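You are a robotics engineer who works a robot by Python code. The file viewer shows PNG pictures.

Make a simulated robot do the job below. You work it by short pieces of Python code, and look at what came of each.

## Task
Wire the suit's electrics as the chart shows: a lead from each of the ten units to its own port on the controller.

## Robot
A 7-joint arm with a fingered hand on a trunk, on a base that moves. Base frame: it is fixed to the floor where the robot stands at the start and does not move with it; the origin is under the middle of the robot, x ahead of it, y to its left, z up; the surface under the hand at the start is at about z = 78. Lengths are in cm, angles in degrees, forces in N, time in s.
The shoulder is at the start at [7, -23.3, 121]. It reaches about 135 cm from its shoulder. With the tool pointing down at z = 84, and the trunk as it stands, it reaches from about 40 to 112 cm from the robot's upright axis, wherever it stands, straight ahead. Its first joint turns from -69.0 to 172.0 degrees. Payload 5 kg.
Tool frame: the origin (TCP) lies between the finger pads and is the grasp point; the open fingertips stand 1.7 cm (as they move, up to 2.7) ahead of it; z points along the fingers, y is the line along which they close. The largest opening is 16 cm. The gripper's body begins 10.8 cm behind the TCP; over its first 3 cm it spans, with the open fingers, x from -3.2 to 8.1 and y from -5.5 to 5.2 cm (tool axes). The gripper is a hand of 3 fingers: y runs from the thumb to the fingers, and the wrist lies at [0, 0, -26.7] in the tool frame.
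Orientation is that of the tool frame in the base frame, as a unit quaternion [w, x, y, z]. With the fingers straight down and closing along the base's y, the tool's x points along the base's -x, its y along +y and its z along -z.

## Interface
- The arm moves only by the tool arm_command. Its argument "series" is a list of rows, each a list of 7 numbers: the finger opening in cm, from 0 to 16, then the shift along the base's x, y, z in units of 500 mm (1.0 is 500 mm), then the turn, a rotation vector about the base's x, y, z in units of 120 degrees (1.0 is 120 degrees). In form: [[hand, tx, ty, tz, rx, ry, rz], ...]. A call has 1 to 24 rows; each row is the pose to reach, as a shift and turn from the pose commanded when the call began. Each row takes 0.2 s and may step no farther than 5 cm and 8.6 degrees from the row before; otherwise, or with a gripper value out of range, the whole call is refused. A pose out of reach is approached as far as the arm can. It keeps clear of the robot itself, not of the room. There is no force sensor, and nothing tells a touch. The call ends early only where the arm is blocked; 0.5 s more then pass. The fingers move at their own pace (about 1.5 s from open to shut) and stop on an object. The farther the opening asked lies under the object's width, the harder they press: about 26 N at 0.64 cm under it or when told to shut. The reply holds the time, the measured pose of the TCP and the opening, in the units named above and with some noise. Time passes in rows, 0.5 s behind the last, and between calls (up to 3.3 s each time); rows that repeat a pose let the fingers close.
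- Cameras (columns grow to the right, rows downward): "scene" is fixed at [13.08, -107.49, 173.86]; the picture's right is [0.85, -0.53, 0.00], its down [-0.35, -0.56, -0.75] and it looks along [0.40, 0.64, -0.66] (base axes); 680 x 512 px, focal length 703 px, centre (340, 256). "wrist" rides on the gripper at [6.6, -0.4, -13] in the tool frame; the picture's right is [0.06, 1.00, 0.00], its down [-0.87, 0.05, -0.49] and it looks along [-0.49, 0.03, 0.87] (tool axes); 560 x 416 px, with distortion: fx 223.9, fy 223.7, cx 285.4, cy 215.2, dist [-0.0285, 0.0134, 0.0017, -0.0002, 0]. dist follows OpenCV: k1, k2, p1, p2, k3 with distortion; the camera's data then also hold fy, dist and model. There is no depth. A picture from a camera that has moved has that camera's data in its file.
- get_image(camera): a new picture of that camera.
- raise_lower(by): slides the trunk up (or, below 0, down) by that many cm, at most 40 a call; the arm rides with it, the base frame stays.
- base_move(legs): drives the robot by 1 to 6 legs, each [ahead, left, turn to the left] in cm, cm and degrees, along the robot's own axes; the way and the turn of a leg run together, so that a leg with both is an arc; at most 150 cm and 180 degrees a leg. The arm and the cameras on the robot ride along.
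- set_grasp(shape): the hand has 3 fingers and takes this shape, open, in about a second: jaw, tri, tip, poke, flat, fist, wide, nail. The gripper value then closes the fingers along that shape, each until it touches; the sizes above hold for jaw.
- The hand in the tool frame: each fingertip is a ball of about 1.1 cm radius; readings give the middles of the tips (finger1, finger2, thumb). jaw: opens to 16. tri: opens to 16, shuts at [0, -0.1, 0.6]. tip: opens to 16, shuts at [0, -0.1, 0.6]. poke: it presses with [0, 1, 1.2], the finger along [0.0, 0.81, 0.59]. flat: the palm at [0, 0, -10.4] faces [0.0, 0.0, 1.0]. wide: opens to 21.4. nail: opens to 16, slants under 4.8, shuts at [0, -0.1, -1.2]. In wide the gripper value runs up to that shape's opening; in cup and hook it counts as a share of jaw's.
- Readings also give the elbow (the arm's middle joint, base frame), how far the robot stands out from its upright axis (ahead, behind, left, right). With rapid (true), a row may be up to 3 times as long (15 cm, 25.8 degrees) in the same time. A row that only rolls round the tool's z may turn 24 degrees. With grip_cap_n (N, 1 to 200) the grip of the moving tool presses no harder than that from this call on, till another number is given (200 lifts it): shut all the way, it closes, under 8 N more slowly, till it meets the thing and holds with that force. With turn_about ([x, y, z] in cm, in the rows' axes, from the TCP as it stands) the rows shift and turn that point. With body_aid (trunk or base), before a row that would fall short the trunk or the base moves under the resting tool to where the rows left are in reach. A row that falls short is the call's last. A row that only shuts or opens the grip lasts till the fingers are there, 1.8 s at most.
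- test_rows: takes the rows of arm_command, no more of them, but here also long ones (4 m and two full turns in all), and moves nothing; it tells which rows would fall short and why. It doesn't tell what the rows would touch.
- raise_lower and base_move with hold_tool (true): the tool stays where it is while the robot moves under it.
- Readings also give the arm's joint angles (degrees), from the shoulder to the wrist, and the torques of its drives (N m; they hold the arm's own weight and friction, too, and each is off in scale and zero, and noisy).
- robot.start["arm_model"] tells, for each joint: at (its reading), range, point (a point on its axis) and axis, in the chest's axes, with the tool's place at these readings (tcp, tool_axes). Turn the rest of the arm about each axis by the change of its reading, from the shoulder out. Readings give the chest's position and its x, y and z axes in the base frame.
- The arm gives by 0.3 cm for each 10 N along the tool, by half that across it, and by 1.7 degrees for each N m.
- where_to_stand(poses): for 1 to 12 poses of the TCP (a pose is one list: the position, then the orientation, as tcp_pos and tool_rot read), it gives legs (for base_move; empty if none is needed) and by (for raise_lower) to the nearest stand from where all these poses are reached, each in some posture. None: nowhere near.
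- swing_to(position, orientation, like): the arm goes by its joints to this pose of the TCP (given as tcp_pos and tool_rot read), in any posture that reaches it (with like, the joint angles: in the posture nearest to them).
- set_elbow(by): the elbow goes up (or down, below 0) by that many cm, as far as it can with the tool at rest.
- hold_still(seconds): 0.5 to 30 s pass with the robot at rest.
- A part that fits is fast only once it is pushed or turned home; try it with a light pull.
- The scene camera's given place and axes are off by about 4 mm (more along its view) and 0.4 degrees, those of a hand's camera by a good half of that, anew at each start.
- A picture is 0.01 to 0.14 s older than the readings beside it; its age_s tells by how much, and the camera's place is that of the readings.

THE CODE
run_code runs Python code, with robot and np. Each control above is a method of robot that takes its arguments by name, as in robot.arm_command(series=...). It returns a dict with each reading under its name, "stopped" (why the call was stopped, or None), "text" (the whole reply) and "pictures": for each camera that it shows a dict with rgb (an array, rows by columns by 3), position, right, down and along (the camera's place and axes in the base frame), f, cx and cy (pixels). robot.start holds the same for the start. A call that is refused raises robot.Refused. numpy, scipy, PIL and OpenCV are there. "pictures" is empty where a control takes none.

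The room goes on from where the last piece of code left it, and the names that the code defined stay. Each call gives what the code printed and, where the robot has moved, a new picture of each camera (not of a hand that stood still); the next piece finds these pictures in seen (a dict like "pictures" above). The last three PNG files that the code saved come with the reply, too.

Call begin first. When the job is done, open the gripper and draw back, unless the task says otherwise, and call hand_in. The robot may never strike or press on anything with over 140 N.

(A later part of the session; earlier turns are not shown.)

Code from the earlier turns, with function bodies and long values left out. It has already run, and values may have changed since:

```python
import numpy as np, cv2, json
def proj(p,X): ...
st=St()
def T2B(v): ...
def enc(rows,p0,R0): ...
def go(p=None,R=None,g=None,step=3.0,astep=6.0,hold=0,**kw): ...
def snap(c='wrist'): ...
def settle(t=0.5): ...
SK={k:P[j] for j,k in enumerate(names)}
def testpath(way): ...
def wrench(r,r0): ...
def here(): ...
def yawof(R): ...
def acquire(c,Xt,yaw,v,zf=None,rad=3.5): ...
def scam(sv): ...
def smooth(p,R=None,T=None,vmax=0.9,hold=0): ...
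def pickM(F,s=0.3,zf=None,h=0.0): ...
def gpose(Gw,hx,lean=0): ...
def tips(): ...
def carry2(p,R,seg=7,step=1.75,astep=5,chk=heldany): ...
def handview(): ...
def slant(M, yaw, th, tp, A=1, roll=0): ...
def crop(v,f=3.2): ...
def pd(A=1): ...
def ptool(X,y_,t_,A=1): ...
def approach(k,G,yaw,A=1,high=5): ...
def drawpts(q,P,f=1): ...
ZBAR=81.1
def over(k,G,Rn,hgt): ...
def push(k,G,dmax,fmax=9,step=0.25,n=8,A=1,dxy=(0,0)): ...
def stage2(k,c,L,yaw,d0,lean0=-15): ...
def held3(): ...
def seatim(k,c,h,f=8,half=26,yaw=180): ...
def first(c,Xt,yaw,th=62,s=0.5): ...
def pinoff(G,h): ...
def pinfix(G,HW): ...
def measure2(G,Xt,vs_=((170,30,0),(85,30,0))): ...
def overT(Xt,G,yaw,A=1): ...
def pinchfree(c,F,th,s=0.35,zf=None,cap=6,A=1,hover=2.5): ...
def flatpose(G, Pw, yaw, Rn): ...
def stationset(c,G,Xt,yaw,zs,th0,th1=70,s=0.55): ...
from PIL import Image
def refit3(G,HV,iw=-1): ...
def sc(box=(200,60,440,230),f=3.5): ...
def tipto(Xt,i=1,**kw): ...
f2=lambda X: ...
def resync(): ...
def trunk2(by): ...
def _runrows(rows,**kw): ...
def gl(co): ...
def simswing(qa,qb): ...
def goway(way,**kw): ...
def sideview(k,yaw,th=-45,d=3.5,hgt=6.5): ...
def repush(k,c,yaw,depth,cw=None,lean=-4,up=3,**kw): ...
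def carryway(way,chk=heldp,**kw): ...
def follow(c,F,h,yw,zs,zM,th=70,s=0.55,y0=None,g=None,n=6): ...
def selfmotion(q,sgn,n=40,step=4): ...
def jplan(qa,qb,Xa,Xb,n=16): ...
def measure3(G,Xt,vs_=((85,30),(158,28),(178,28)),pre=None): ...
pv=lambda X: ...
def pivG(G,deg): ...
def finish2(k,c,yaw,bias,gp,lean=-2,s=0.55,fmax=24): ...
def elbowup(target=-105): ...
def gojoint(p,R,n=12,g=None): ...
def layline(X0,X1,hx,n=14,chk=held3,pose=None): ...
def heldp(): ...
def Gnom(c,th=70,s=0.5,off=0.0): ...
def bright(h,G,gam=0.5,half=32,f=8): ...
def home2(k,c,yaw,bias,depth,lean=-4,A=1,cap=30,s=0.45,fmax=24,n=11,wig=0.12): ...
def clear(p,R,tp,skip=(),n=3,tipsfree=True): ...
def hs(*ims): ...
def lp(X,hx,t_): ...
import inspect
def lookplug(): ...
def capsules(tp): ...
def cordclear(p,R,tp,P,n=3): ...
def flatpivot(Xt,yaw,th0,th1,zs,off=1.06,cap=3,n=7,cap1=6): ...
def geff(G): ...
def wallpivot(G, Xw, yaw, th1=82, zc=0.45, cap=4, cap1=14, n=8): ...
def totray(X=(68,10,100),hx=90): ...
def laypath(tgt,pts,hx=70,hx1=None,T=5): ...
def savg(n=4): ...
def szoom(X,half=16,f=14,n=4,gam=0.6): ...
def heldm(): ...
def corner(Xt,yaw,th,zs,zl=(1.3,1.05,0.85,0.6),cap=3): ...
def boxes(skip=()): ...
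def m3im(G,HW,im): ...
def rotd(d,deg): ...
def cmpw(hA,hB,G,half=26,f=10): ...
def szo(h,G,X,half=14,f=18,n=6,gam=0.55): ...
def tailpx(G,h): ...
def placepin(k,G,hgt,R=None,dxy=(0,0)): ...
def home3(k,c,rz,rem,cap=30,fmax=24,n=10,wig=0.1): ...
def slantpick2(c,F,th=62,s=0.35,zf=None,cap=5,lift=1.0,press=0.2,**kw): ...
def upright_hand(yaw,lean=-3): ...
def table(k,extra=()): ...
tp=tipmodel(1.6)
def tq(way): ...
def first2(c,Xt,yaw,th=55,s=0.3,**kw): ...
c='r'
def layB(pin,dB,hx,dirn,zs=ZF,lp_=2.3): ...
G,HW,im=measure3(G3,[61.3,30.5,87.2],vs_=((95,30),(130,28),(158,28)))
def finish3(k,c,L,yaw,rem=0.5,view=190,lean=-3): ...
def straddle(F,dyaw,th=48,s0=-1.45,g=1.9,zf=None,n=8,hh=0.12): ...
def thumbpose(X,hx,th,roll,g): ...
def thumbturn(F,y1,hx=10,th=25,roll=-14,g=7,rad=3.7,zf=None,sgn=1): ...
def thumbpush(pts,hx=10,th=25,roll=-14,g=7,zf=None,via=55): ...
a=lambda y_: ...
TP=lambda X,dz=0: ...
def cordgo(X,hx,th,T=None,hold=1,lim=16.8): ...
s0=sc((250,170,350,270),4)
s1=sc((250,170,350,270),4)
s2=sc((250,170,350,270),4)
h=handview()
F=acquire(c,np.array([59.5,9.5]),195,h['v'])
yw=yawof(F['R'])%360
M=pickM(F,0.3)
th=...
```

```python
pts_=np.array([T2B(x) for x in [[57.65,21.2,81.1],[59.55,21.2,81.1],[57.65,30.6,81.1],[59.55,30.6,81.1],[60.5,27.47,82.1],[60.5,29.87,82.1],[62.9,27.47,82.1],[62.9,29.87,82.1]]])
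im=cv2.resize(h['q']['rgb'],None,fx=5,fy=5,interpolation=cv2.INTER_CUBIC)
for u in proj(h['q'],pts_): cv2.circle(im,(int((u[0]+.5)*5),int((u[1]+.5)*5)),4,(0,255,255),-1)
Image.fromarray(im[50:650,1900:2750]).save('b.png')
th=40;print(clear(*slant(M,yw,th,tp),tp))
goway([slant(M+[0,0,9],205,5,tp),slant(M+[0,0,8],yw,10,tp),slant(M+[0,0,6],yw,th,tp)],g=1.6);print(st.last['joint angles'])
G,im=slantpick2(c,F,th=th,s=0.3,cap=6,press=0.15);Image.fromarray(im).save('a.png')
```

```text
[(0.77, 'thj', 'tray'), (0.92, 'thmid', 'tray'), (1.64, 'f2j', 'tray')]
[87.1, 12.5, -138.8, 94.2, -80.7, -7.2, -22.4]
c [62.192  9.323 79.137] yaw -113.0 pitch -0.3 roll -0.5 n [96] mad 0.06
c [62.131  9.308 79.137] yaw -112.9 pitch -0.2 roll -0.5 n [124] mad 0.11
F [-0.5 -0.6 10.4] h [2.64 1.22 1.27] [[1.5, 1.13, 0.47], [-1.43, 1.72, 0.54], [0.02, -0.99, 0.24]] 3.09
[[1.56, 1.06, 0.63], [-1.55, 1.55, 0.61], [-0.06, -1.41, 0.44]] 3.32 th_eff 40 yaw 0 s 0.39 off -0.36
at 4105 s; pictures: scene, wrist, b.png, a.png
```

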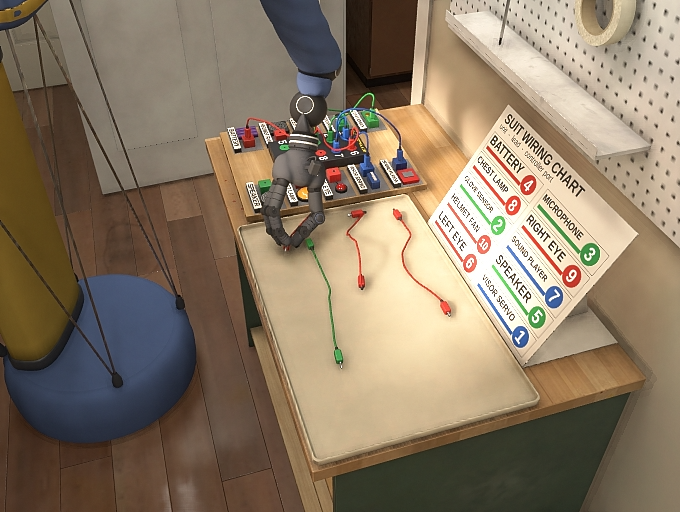

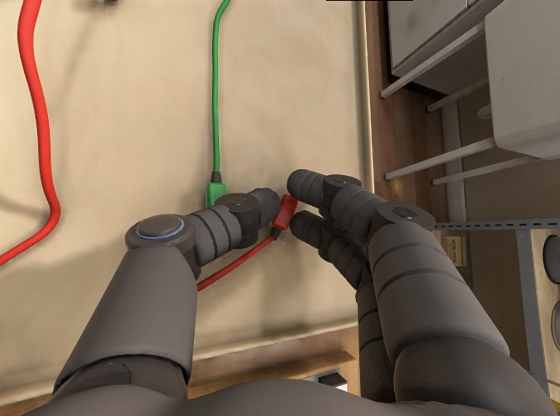

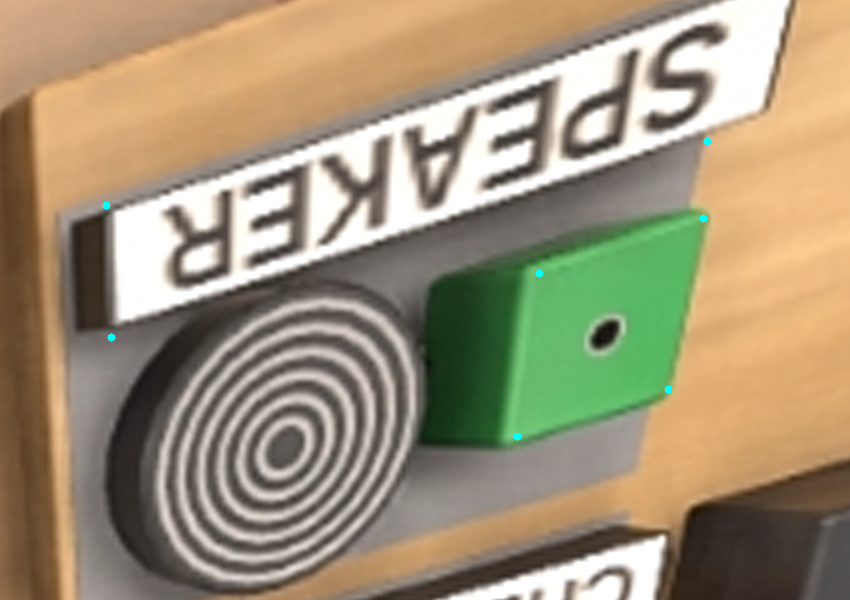

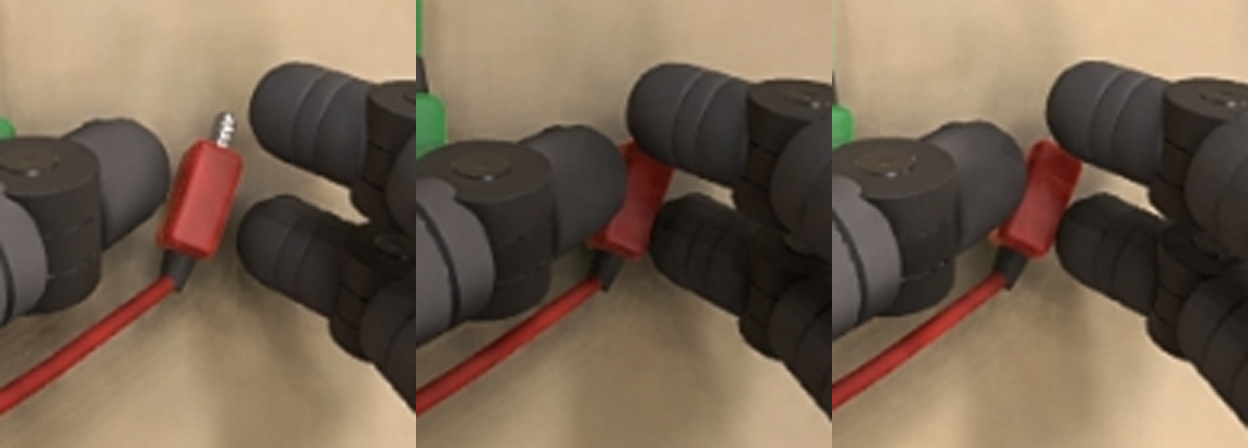

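```python
def vertex(V,yaw,th,the,zl=(1.25,1.0,0.8,0.58),cap=3,cap1=13,ins=0.08):
    tpn=np.array(tips());n_=np.array([np.cos(np.radians(yaw)),np.sin(np.radians(yaw)),0]);pt=np.radians(the-th)
    up=np.sin(pt)*n_+np.array([0,0,np.cos(pt)]);ax=np.cos(pt)*n_-np.array([0,0,np.sin(pt)])
    P=lambda z: slant(T2B(np.array(V)+up*z-ax*ins),yaw,th,tpn);print(clear(*P(zl[-1]),tpn))
    p,R=P(2.0);assert testpath([(p+[0,0,2],R),P(0.5)]);carry2(p+[0,0,2],R,step=1.1,astep=4,chk=heldp);go(p,step=0.7,hold=1);h=handview();b=h['pt']-st.p;r0=settle();L=[]
    for i,z in enumerate(zl):
        go(P(z)[0]-b,step=0.25,hold=1,**({'grip_cap_n':cap} if i else {}));v=here();L.append(crop(v));F_=wrench(st.last,r0);print(z,F_.round(1),tips(),'%.2f'%pd())
        if F_[2]>9: break
    go(st.p+[0,0,0.03],hold=5,grip_cap_n=cap1);go(st.p+T2B(up)*1.0,step=0.5);go(st.p+[0,0,1.8],step=0.8);print(tips(),'%.2f'%pd())
    return hs(*L)
go(st.p+[0,0,3],step=0.8)
Image.fromarray(vertex([57.72,21.3,81.1],225,34,40)).save('a.png')
```

```text
[(0.11, 'thtip', 'bar58'), (0.14, 'f2tip', 'bar58'), (0.93, 'thtip', 'rimL')]
1.25 [-0.5 -1.   0.3] [[1.56, 1.06, 0.63], [-1.55, 1.55, 0.61], [-0.01, -1.29, 0.34]] 3.24
1.0 [-0.5 -2.2  0.6] [[1.56, 1.06, 0.63], [-1.55, 1.55, 0.61], [-0.01, -1.29, 0.34]] 3.24
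0.8 [-0.7 -1.9 -1. ] [[1.56, 1.06, 0.63], [-1.53, 1.46, 0.59], [-0.01, -1.29, 0.34]] 3.15
0.58 [ 0.6 -1.3  0.3] [[1.56, 1.06, 0.63], [-1.53, 1.46, 0.59], [-0.01, -1.29, 0.34]] 3.15
[[1.55, 0.98, 0.53], [-1.53, 1.46, 0.59], [0.0, -1.2, 0.4]] 3.07
at 4120 s; pictures: scene, wrist, a.png
```

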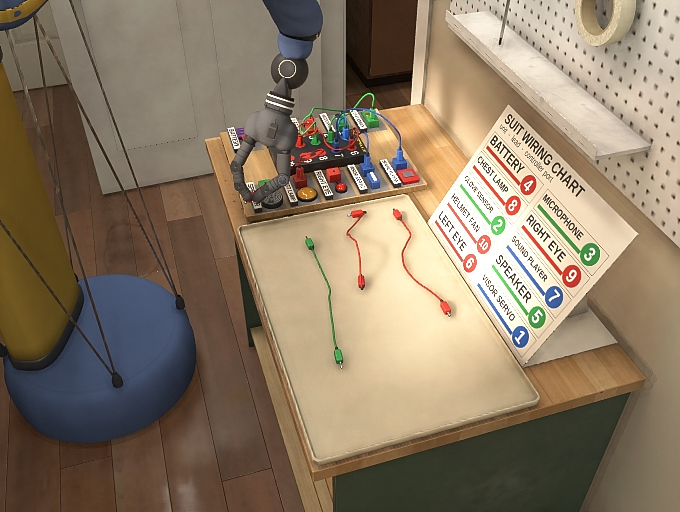

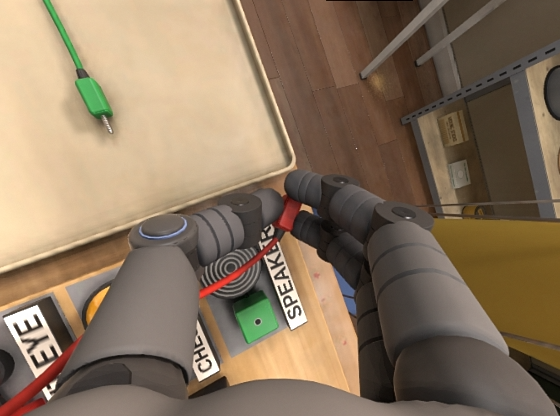

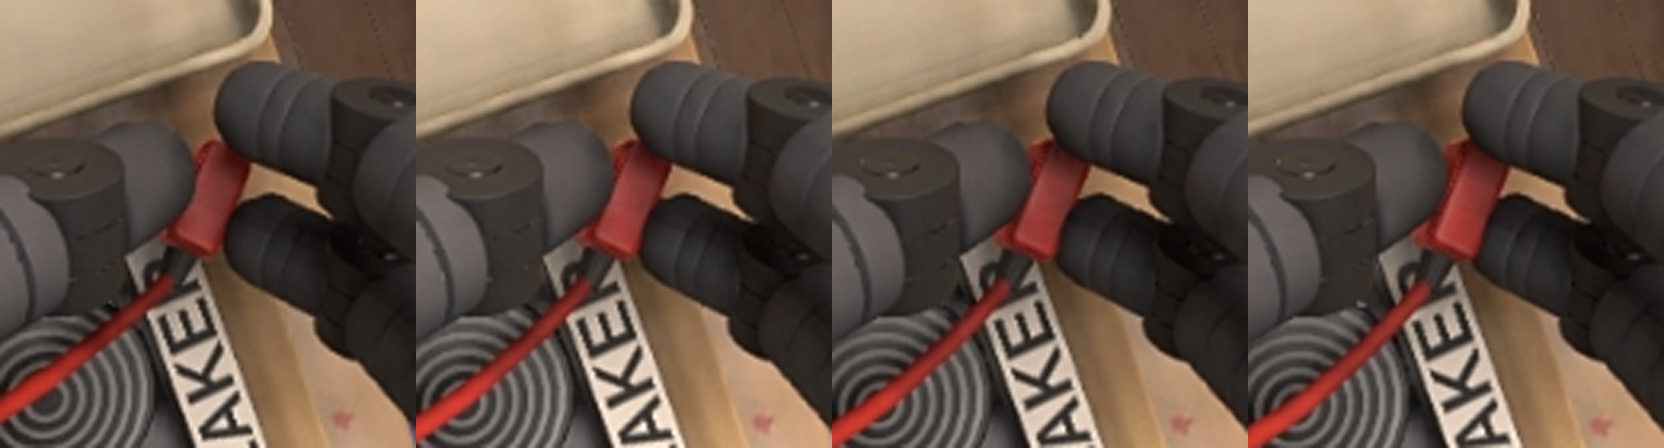

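```python
Image.fromarray(vertex([57.72,21.3,81.1],225,54,54,zl=(1.3,1.05,0.8,0.56),ins=0.12,cap=4)).save('b.png')
G=Gnom(c,53,0.35)
carryway([ptool([61,25,88],200,15),ptool([64.6,28.67,87],180,0)])
G3,im=wallpivot(G,[62.9,28.67,82.1],180,th1=88,cap=5,cap1=15)
G,HW,im=measure3(G3,[61.3,30.5,87.2],vs_=((158,28),(130,28),(95,30)));print(geff(G),pd());Image.fromarray(m3im(G,HW,im)).save('a.png')
```

```text
[(-0.04, 'thtip', 'bar58'), (-0.01, 'f2tip', 'bar58'), (0.37, 'thj', 'spk')]
1.3 [-0.8  1.4 -0.4] [[1.56, 0.63, 0.37], [-1.51, 1.42, 0.67], [0.03, -0.95, 0.36]] 2.84
1.05 [-0.2  0.6  0.7] [[1.52, 0.83, 0.48], [-1.51, 1.42, 0.67], [-0.03, -1.1, 0.43]] 2.93
0.8 [ 0.3  0.4 -0.7] [[1.52, 0.83, 0.48], [-1.51, 1.42, 0.67], [-0.03, -1.1, 0.43]] 2.93
0.56 [ 0.1 -0.2  2.2] [[1.52, 0.83, 0.48], [-1.51, 1.42, 0.67], [-0.03, -1.1, 0.43]] 2.93
[[1.53, 0.51, 0.45], [-1.51, 1.42, 0.67], [0.0, -1.05, 0.45]] 2.90
[(0.65, 'f1tip', 'blk_speaker'), (1.57, 'f2tip', 'bar66'), (1.57, 'thtip', 'bar66')] [(1.11, 'f2tip', 'blk_speaker'), (1.11, 'thtip', 'blk_speaker'), (1.16, 'f1tip', 'blk_speaker')]
[ 1.1 -0.2  1.2] [[1.63, 0.79, 0.5], [-1.49, 1.33, 0.71], [-0.01, -1.13, 0.38]] 2.89
[[1.6, 0.65, 0.51], [-1.53, 1.32, 0.68], [-0.01, -0.9, 0.4]] 2.71
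[[1.47, 0.53, 0.47], [-1.52, 1.35, 0.86], [-0.01, -0.9, 0.4]]
[[1.47, 0.53, 0.47], [-1.52, 1.35, 0.86], [-0.06, -0.93, 0.5]]
[[1.47, 0.53, 0.47], [-1.52, 1.35, 0.86], [0.02, -0.86, 0.36]]
c [-1.35 -0.05  0.94] ax [-0.08 -0.3   0.95] phi -5 x [ 0.56 -0.8  -0.2 ] tip [-1.52 -0.66  2.87] n [42, 49, 44, 25] mad 0.35
c [-1.36 -0.04  0.92] ax [-0.09 -0.29  0.95] phi -6 x [ 0.57 -0.8  -0.19] tip [-1.54 -0.64  2.85] n [39, 47, 45, 25] mad 0.37
pin offsets [(np.float64(-0.18), 38), (np.float64(-0.62), 80), (np.float64(-0.04), 120)]
pinfix c [-0.82  0.34  1.06] ax [ 0.03 -0.21  0.98] phi 2 x [ 0.57 -0.8  -0.19] tip [-0.77 -0.07  3.04] n [39, 47, 45, 25] mad 0.37
th_eff 96 yaw -0 s 0.42 off 0.04 2.739653262732348
at 4154 s; pictures: scene, wrist, b.png, a.png
```

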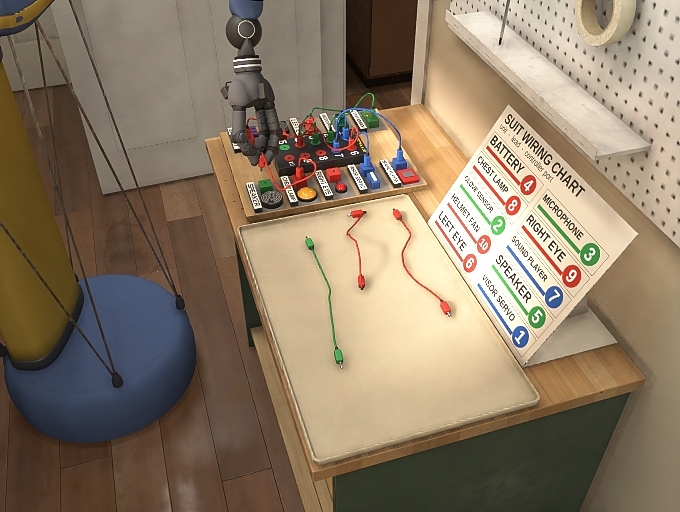

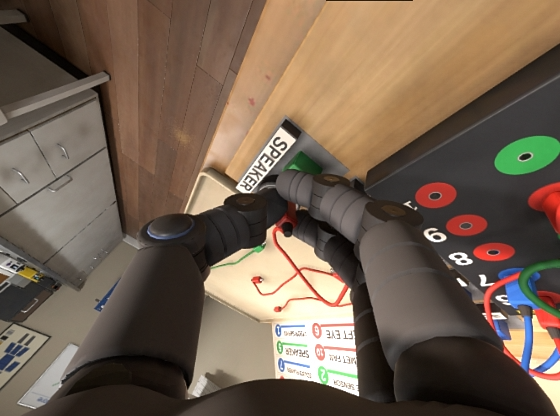

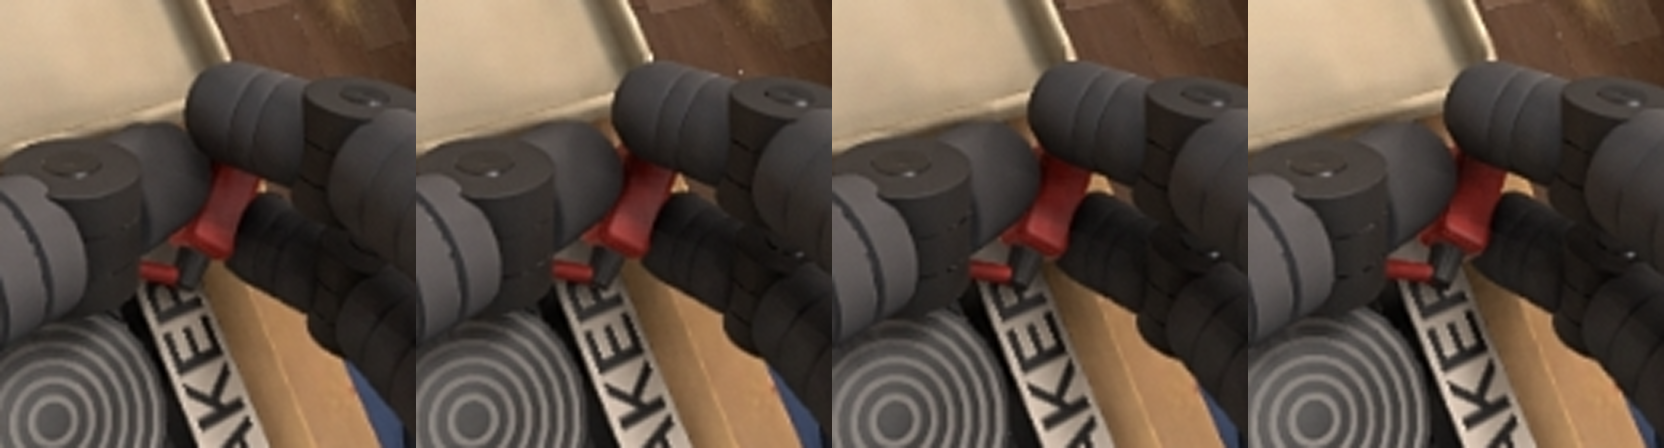

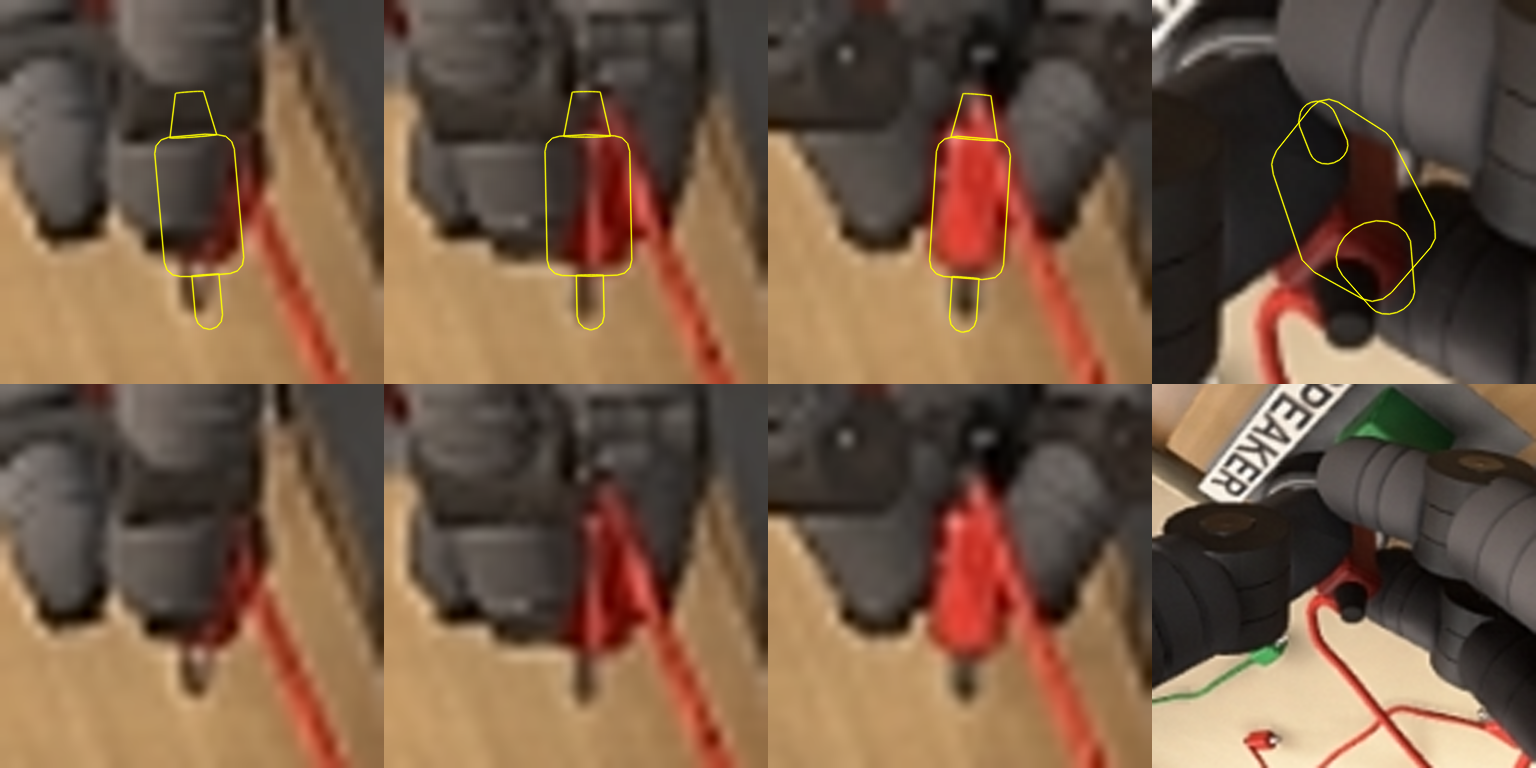

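```python
go(st.p+[0,0,0.02],hold=1,grip_cap_n=6);tpn=np.array(tips())
for X,y_,t_ in (([62,22,88],92,0),([68,16,87],90,35),([74.6,21,86.5],90,62)):
    p,R=slant(T2B(X),y_,t_,tpn);assert testpath([(p,R)]);carry2(p,R,step=1.1,astep=4,chk=heldm);print('%.2f'%pd(),st.last['joint angles'])
v=here();Image.fromarray(hs(crop(v),sc((280,150,380,250),4))).save('a.png')
```

```text
2.79 [86.8, 37.0, -125.3, 119.1, -52.7, -26.6, 111.2]
2.74 [79.3, 51.7, -118.2, 99.7, -31.9, 14.7, 86.8]
2.74 [67.5, 45.5, -110.2, 81.5, -20.1, 44.6, 88.9]
at 4163 s; pictures: scene, wrist, a.png
```

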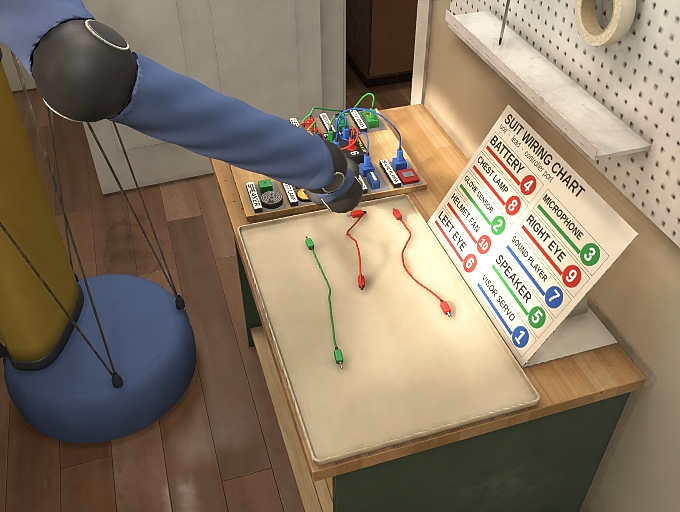

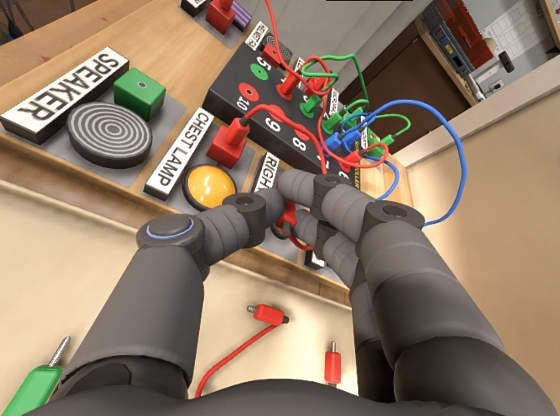

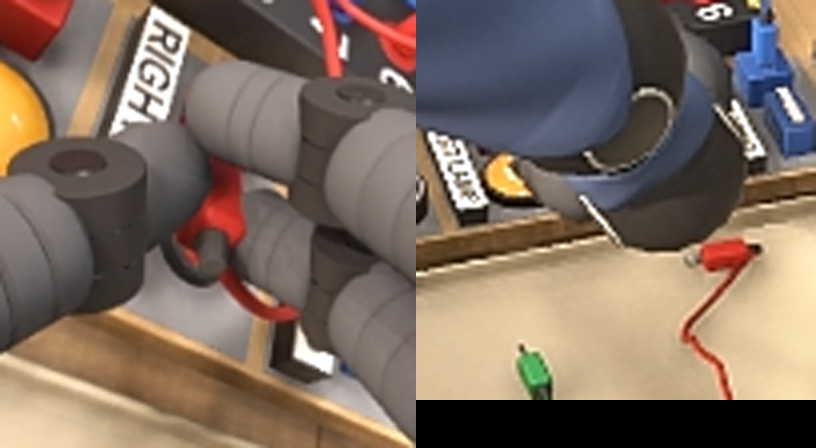

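```python
def barpress(Xt,yaw,th,zs,zl=(1.5,1.15,0.85,0.58),cap=3,cap1=14,fmax=9):
    tpn=np.array(tips());P=lambda z: slant(T2B([Xt[0],Xt[1],zs+z]),yaw,th,tpn)
    go(*P(2.3),step=0.8,hold=1);h=handview();b=h['pt']-st.p;r0=settle();L=[]
    for i,z in enumerate(zl):
        go(P(z)[0]-b,step=0.25,hold=1,**({'grip_cap_n':cap} if i else {}));v=here();L.append(crop(v));F_=wrench(st.last,r0);print(z,F_.round(1),tips(),'%.2f'%pd())
        if F_[2]>fmax: break
    h=handview();print('tips h',((h['pt']+np.array(tips())@h['Rt'].T)[:,2]-zs).round(2))
    return hs(*L)
Image.fromarray(barpress([74.6,22.1],90,67,ZBAR)).save('a.png')
```

```text
1.5 [-1.4 -1.2 -0.2] [[1.52, 0.58, 0.49], [-1.58, 1.27, 0.75], [-0.06, -0.99, 0.43]] 2.74
1.15 [-0.8 -1.6  0.1] [[1.52, 0.58, 0.49], [-1.58, 1.27, 0.75], [-0.06, -0.99, 0.43]] 2.74
0.85 [-1.1 -0.   0. ] [[1.52, 0.58, 0.49], [-1.58, 1.27, 0.75], [-0.06, -0.99, 0.43]] 2.74
0.58 [-1.8  0.5  4.2] [[1.52, 0.58, 0.49], [-1.58, 1.27, 0.75], [-0.03, -0.9, 0.51]] 2.68
tips h [2.72 0.72 0.75]
at 4172 s; pictures: scene, wrist, a.png
```

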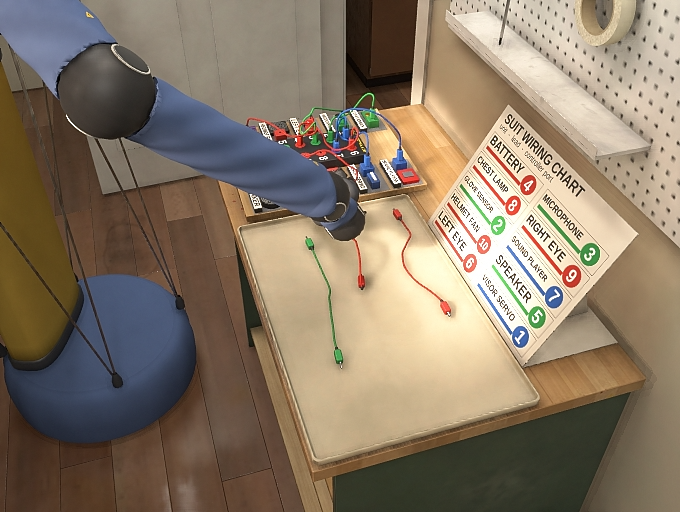

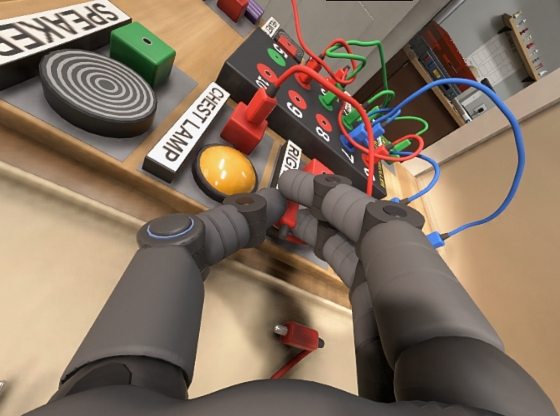

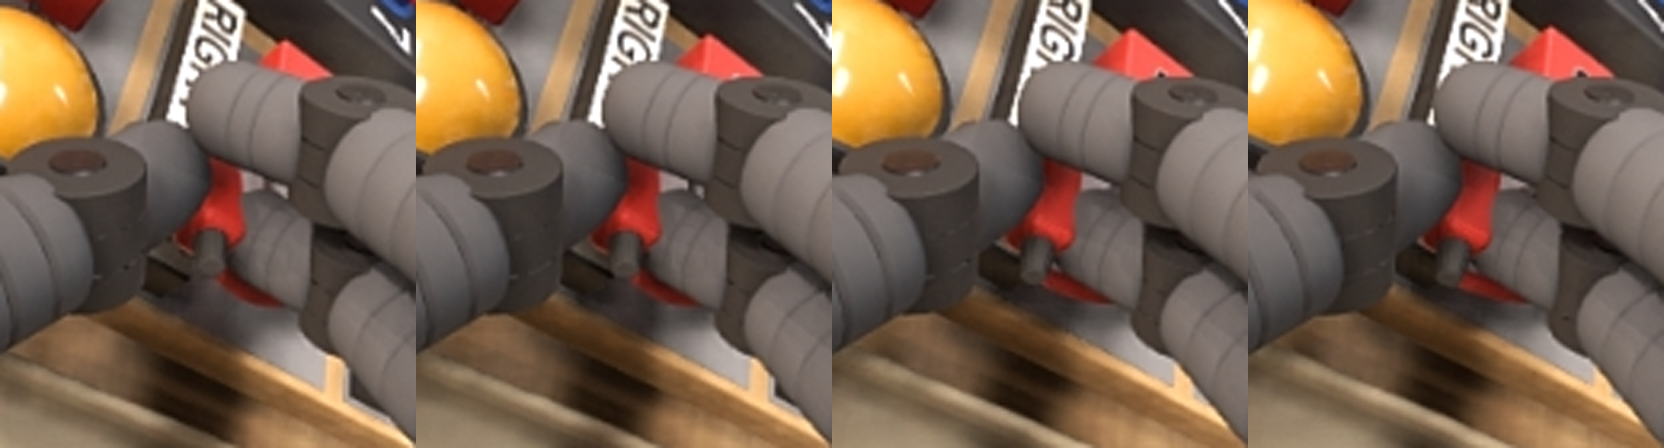

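```python
go(st.p-[0,0,0.16],step=0.2,hold=2);h=handview();print('tips h',((h['pt']+np.array(tips())@h['Rt'].T)[:,2]-ZBAR).round(2),tips(),pd())
go(st.p+[0,0,0.03],hold=4,grip_cap_n=11);go(st.p+[0,0,2.5],step=0.7);print(tips(),pd())
carryway([ptool([73,15,87],90,30)])
G,HW,im=measure3(Gnom(c,68,0.3),[72,10.5,85],vs_=((90,30),(130,28),(158,28)));print(geff(G),pd());Image.fromarray(m3im(G,HW,im)).save('a.png')
```

```text
tips h [2.64 0.75 0.7 ] [[1.52, 0.58, 0.49], [-1.49, 1.38, 0.77], [-0.01, -0.95, 0.4]] 2.7849955116660423
[[1.5, 0.43, 0.6], [-1.49, 1.38, 0.77], [0.0, -0.85, 0.47]] 2.6987033923719737
[[1.49, 0.33, 0.55], [-1.51, 1.36, 0.85], [0.02, -0.81, 0.51]]
[[1.49, 0.33, 0.55], [-1.51, 1.36, 0.85], [0.02, -0.81, 0.51]]
[[1.49, 0.33, 0.55], [-1.51, 1.36, 0.85], [0.02, -0.81, 0.51]]
c [-0.88  0.42  1.02] ax [0.38 0.16 0.91] phi 23 x [ 0.58 -0.81 -0.1 ] tip [-0.11  0.74  2.86] n [48, 50, 21, 20] mad 0.15
c [-0.88  0.42  1.01] ax [0.38 0.16 0.91] phi 23 x [ 0.58 -0.8  -0.1 ] tip [-0.11  0.74  2.86] n [49, 50, 21, 20] mad 0.13
pin offsets [(np.float64(-0.14), 134), (np.float64(-0.06), 129), (np.float64(0.01), 136)]
pinfix c [-0.84  0.32  1.01] ax [0.39 0.14 0.91] phi 23 x [ 0.58 -0.81 -0.12] tip [-0.06  0.59  2.86] n [49, 50, 21, 20] mad 0.13
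th_eff 67 yaw 0 s 0.27 off -0.18 2.676826479247394
at 4187 s; pictures: scene, wrist, a.png
```

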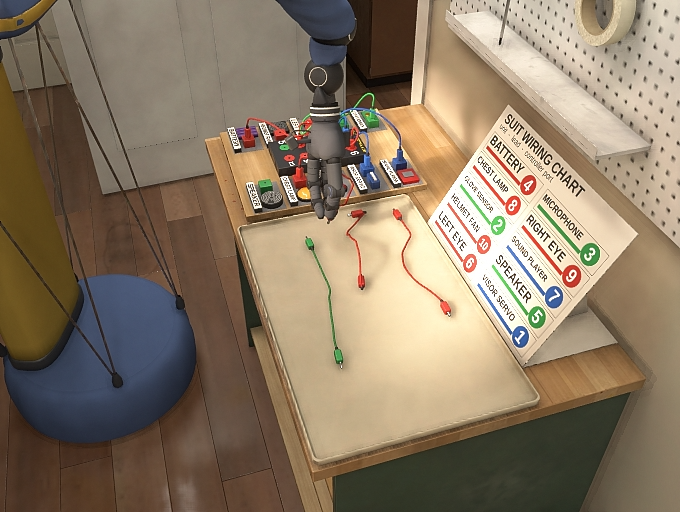

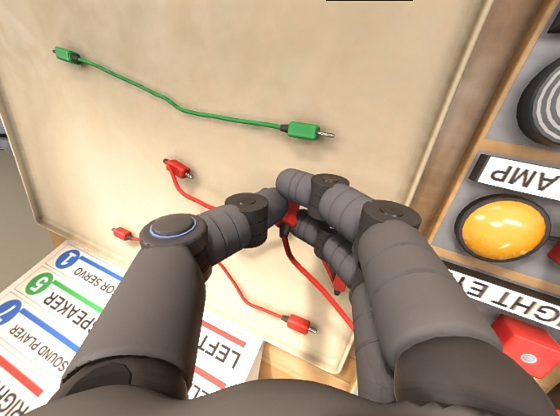

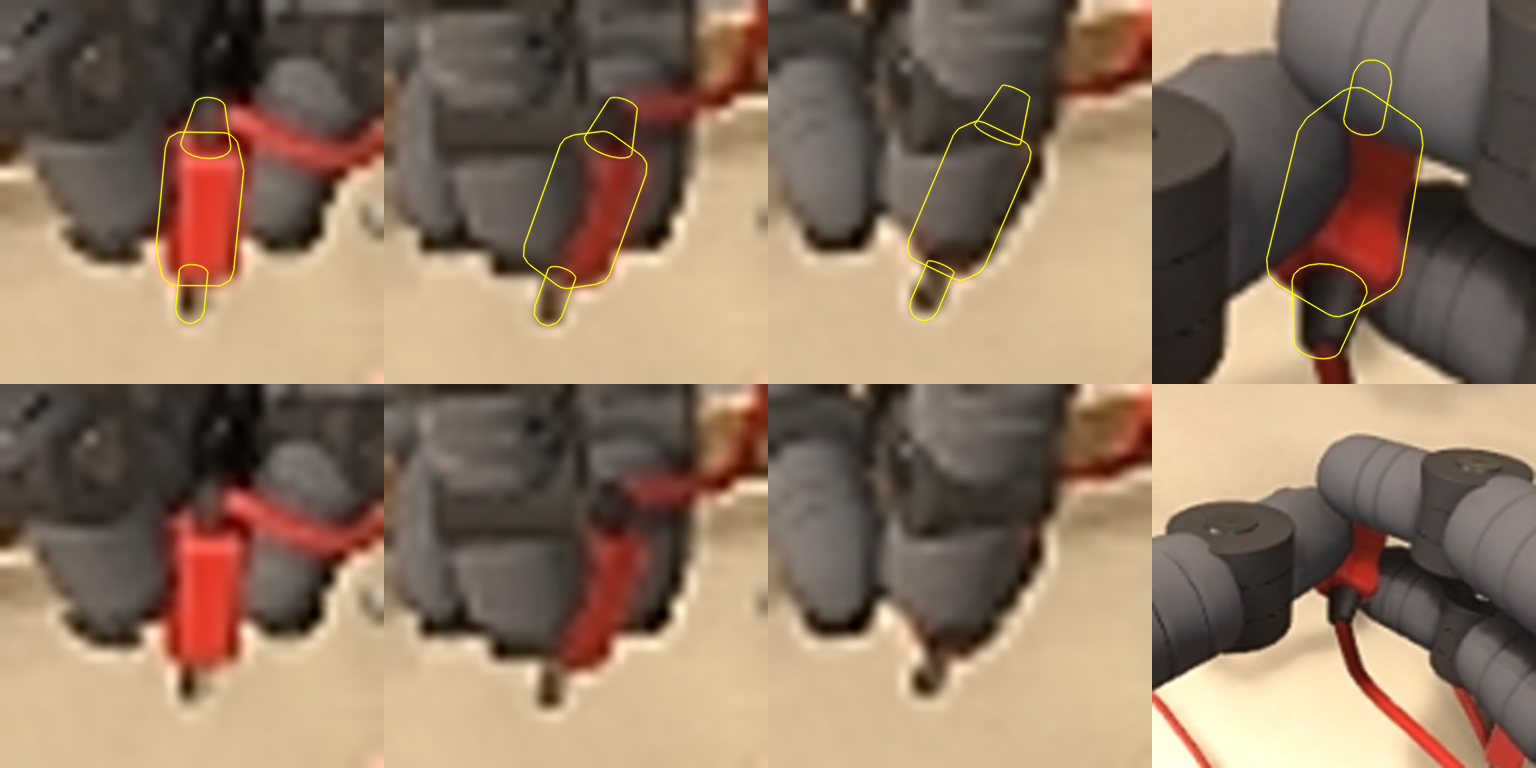

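```python
k='8';G=dict(G);G['p']=G['p']+np.array([0,0.04,0])
for yw in (120,130,140,190,200):
    p,R=over(k,G,ptool([0,0,0],yw,0)[1],-0.5);print(yw,clear(p,R,np.array(tips()),n=3))
yaw=130
carryway([ptool([74,18,90],140,0),overT([76,31,89],G,yaw),overT([76.5,35,88],G,yaw)],step=1.3)
h=handview();Image.fromarray(hs(cv2.resize(h['v']['rgb'][20:300,130:430],None,fx=2.3,fy=2.3,interpolation=cv2.INTER_CUBIC),sc((270,100,380,200),6.4))).save('a.png');print(pd())
```

```text
120 [(-0.16, 'f1j', 'plug_3'), (-0.07, 'f1mid', 'plug_3'), (0.03, 'f1mid', 'rel_3')]
130 [(0.12, 'f1mid', 'plug_4'), (0.14, 'f1j', 'plug_4'), (0.17, 'f2mid', 'rel_3')]
140 [(-0.09, 'f1mid', 'rel_4'), (-0.03, 'f2mid', 'rel_3'), (0.07, 'f2j', 'plug_3')]
190 [(0.2, 'f1tip', 'ctrl'), (0.94, 'f2j', 'plug_4'), (0.95, 'f2tip', 'ctrl')]
200 [(0.2, 'f1tip', 'ctrl'), (0.95, 'f2tip', 'ctrl'), (0.97, 'thtip', 'ctrl')]
2.676826479247394
at 4195 s; pictures: scene, wrist, a.png
```

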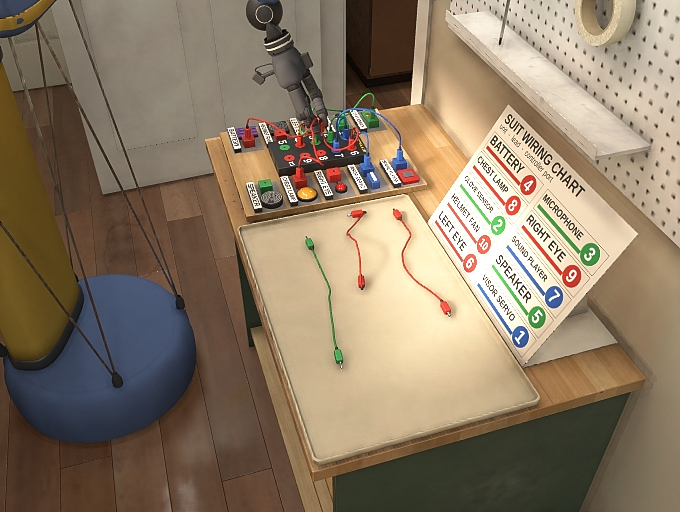

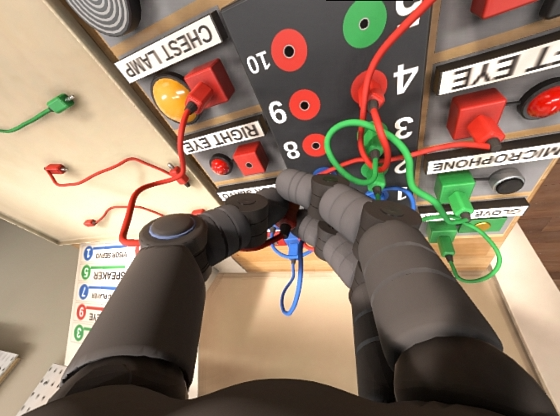

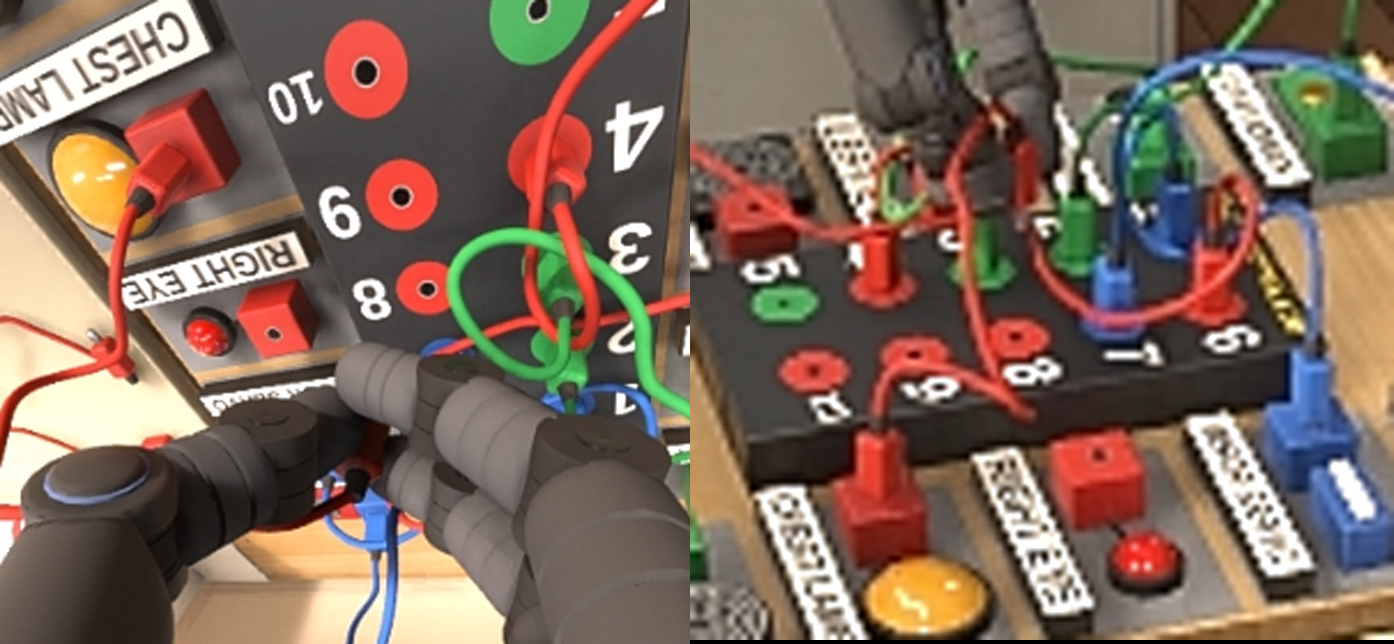

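```python
yaw=195
carryway([overT([75.5,33.5,88],G,165),overT([75.8,34,86.5],G,yaw)],step=1.2);h=approach(k,G,yaw,high=1.5)
Image.fromarray(np.vstack([szo(h,G,SK[k]+[0,0,1.5]),cmpw(HW[-1],h,G,28,9)])).save('a.png')
```

```text
off [ 0.18 -0.14  0.68] ax [ 0.    0.01 -1.  ] [[1.51, 0.39, 0.58], [-1.51, 1.36, 0.85], [0.01, -0.92, 0.56]]
off [0.01 0.   0.45] ax [ 0.    0.01 -1.  ] [[1.51, 0.39, 0.58], [-1.51, 1.36, 0.85], [0.01, -0.92, 0.56]]
at 4203 s; pictures: scene, wrist, a.png
```

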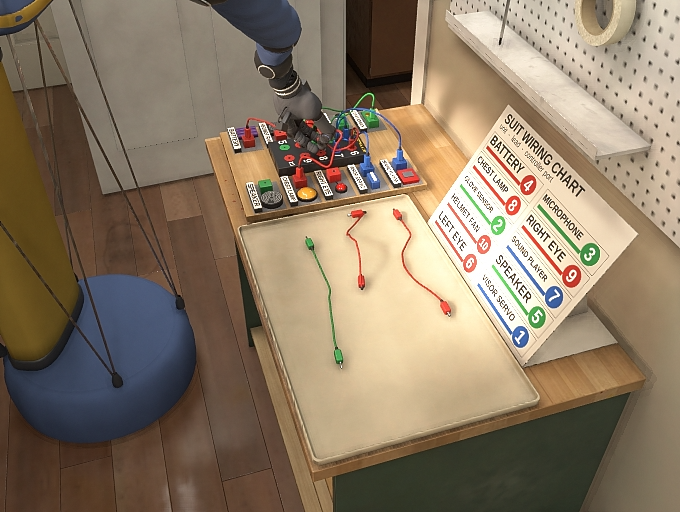

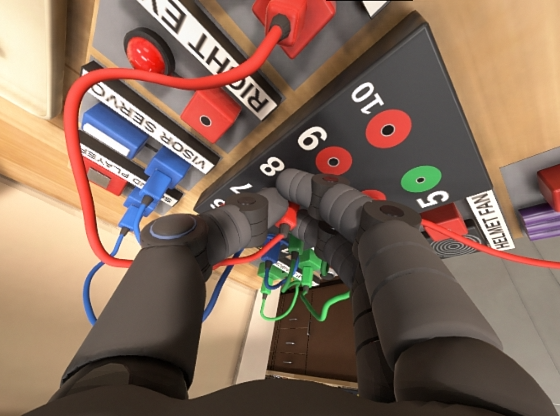

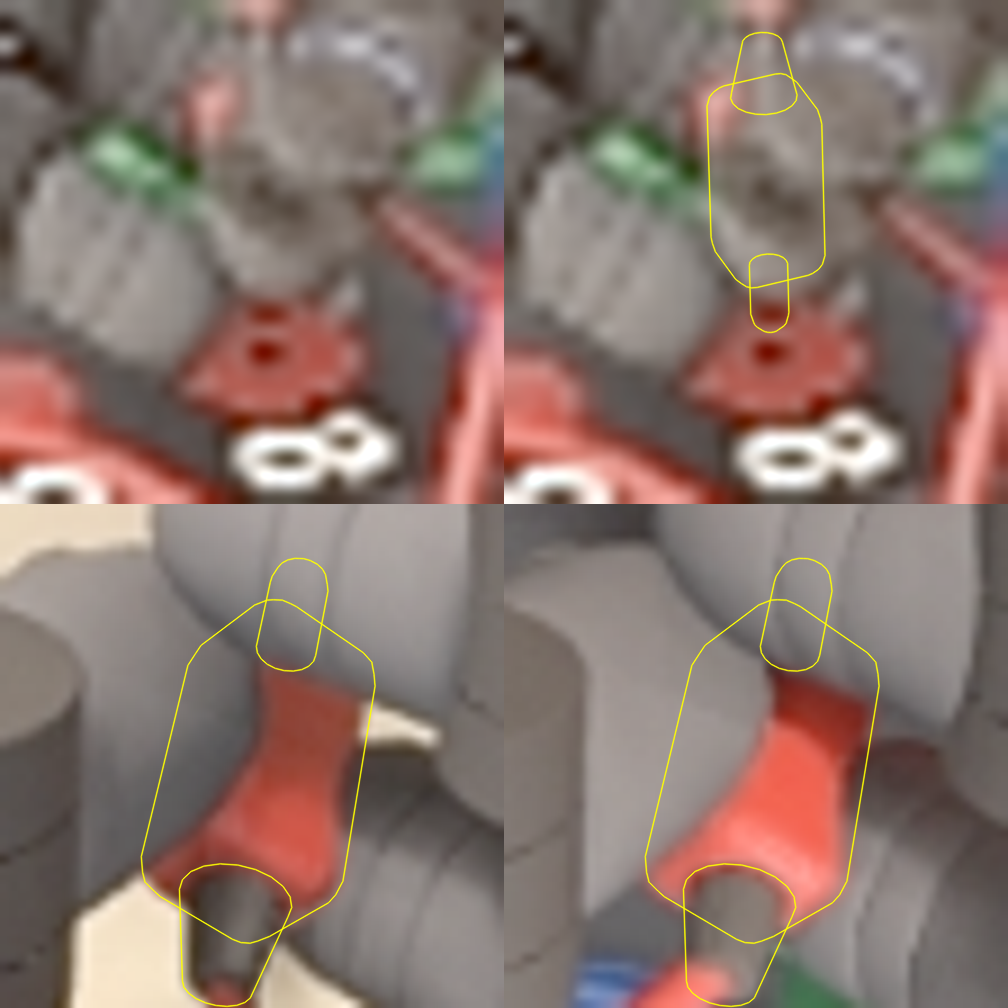

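```python
exec(inspect.getsource(push).replace('def push(','def push2(').replace('pd(A)<2.7','pd(A)<2.4'))
h0=h;L,z0=push2(k,G,0.56,fmax=8,step=0.2)
Image.fromarray(np.vstack([szo(L[-1],G,SK[k]+[0,0,1.5]),cmpw(h0,L[-1],G,28,9)])).save('a.png')
```

```text
cmd 0.15 depth 0.17 xy [-0.11  0.04] F [ 1.8  1.4 -2.1] pd 2.76
cmd 0.35 depth 0.28 xy [-0.14  0.04] F [-1.   0.9  2.5] pd 2.68
cmd 0.55 depth 0.45 xy [-0.1   0.05] F [2.7 2.2 0.9] pd 2.59
cmd 0.75 depth 0.57 xy [-0.1   0.06] F [-0.   1.8  4.2] pd 2.59
at 4209 s; pictures: scene, wrist, a.png
```

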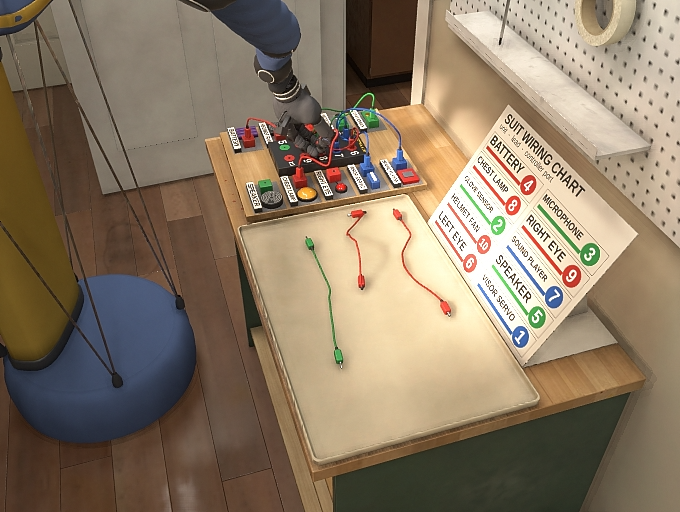

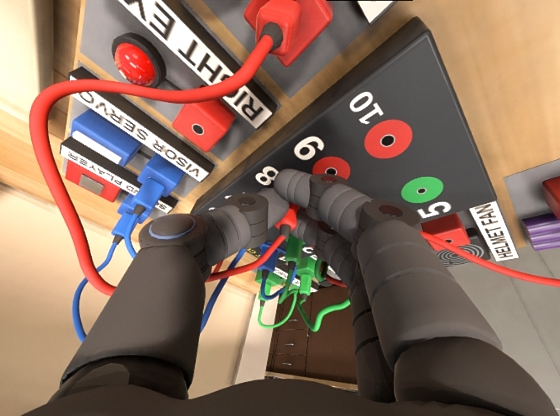

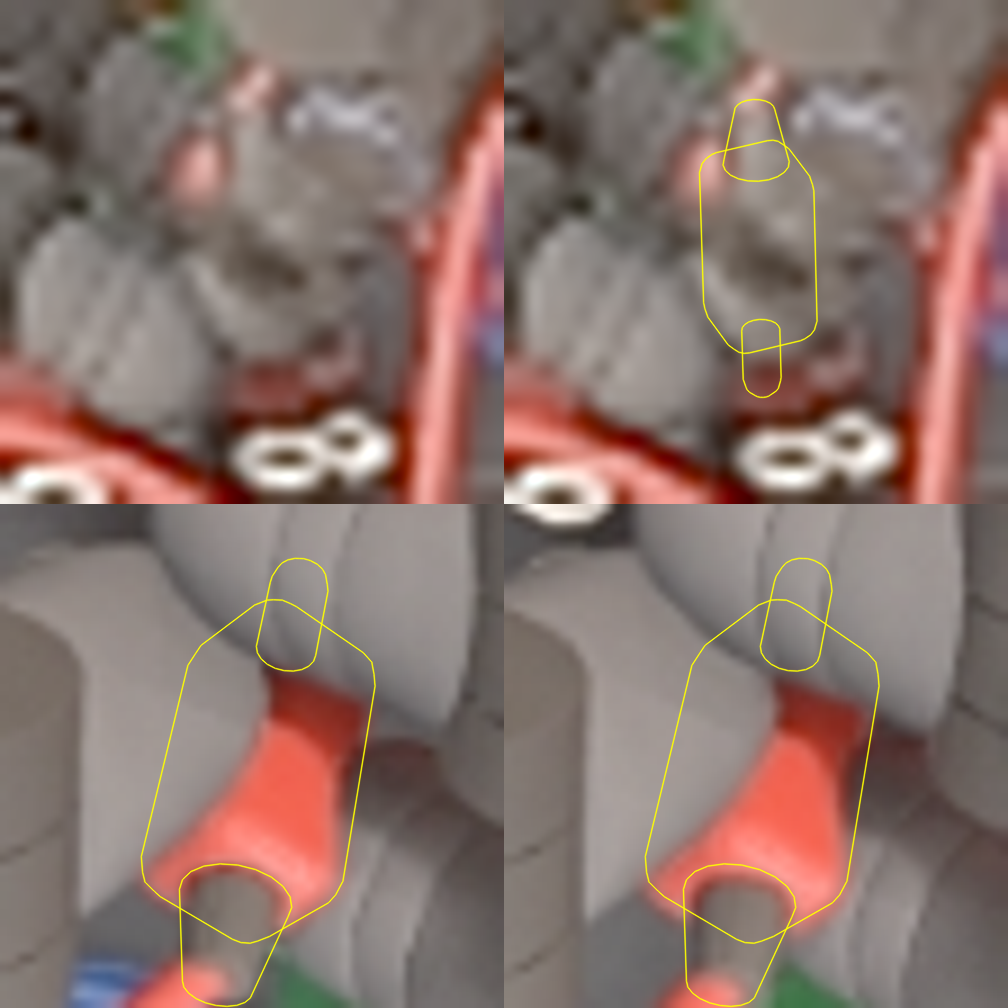

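```python
bias,gp,dy,im=stage2(k,c,L,yaw,0.52);print(gp,dy);Image.fromarray(im).save('c.png')
assert 0.25<gp<0.75
im=finish2(k,c,yaw,bias,gp,s=0.5)
go(st.p+[0,0,2]);h=sideview(k,205,th=-42,d=3,hgt=7.5);im2=seatim(k,c,h)
Image.fromarray(im).save('b.png');Image.fromarray(im2).save('a.png')
```

```text
gap 0.74 roll -19 n [33] mad 0.21 sc 19
0.7410197913440726 -19.08225864441681
[[1.54, -0.07, 0.25], [-1.48, 1.35, 0.77], [-0.05, -1.08, 0.43]] 2.84 grip F [-0.  0. -1.]
0.3/0.33/5N(0,1) 0.6/0.42/8N(-0,1) 0.9/0.49/6N(2,1) 1.2/0.90/11N(-0,-1) 1.5/0.93/12N(-1,0) 1.8/1.12/19N(1,-3) 2.1/1.46/21N(-1,-4) 2.4/1.55/22N(1,-5) 2.7/1.59/30N(-2,-5) pd 2.88
gap 0.06 roll 5 n [54] mad 0.07 sc 44
at 4244 s; pictures: scene, wrist, c.png, b.png, a.png
```

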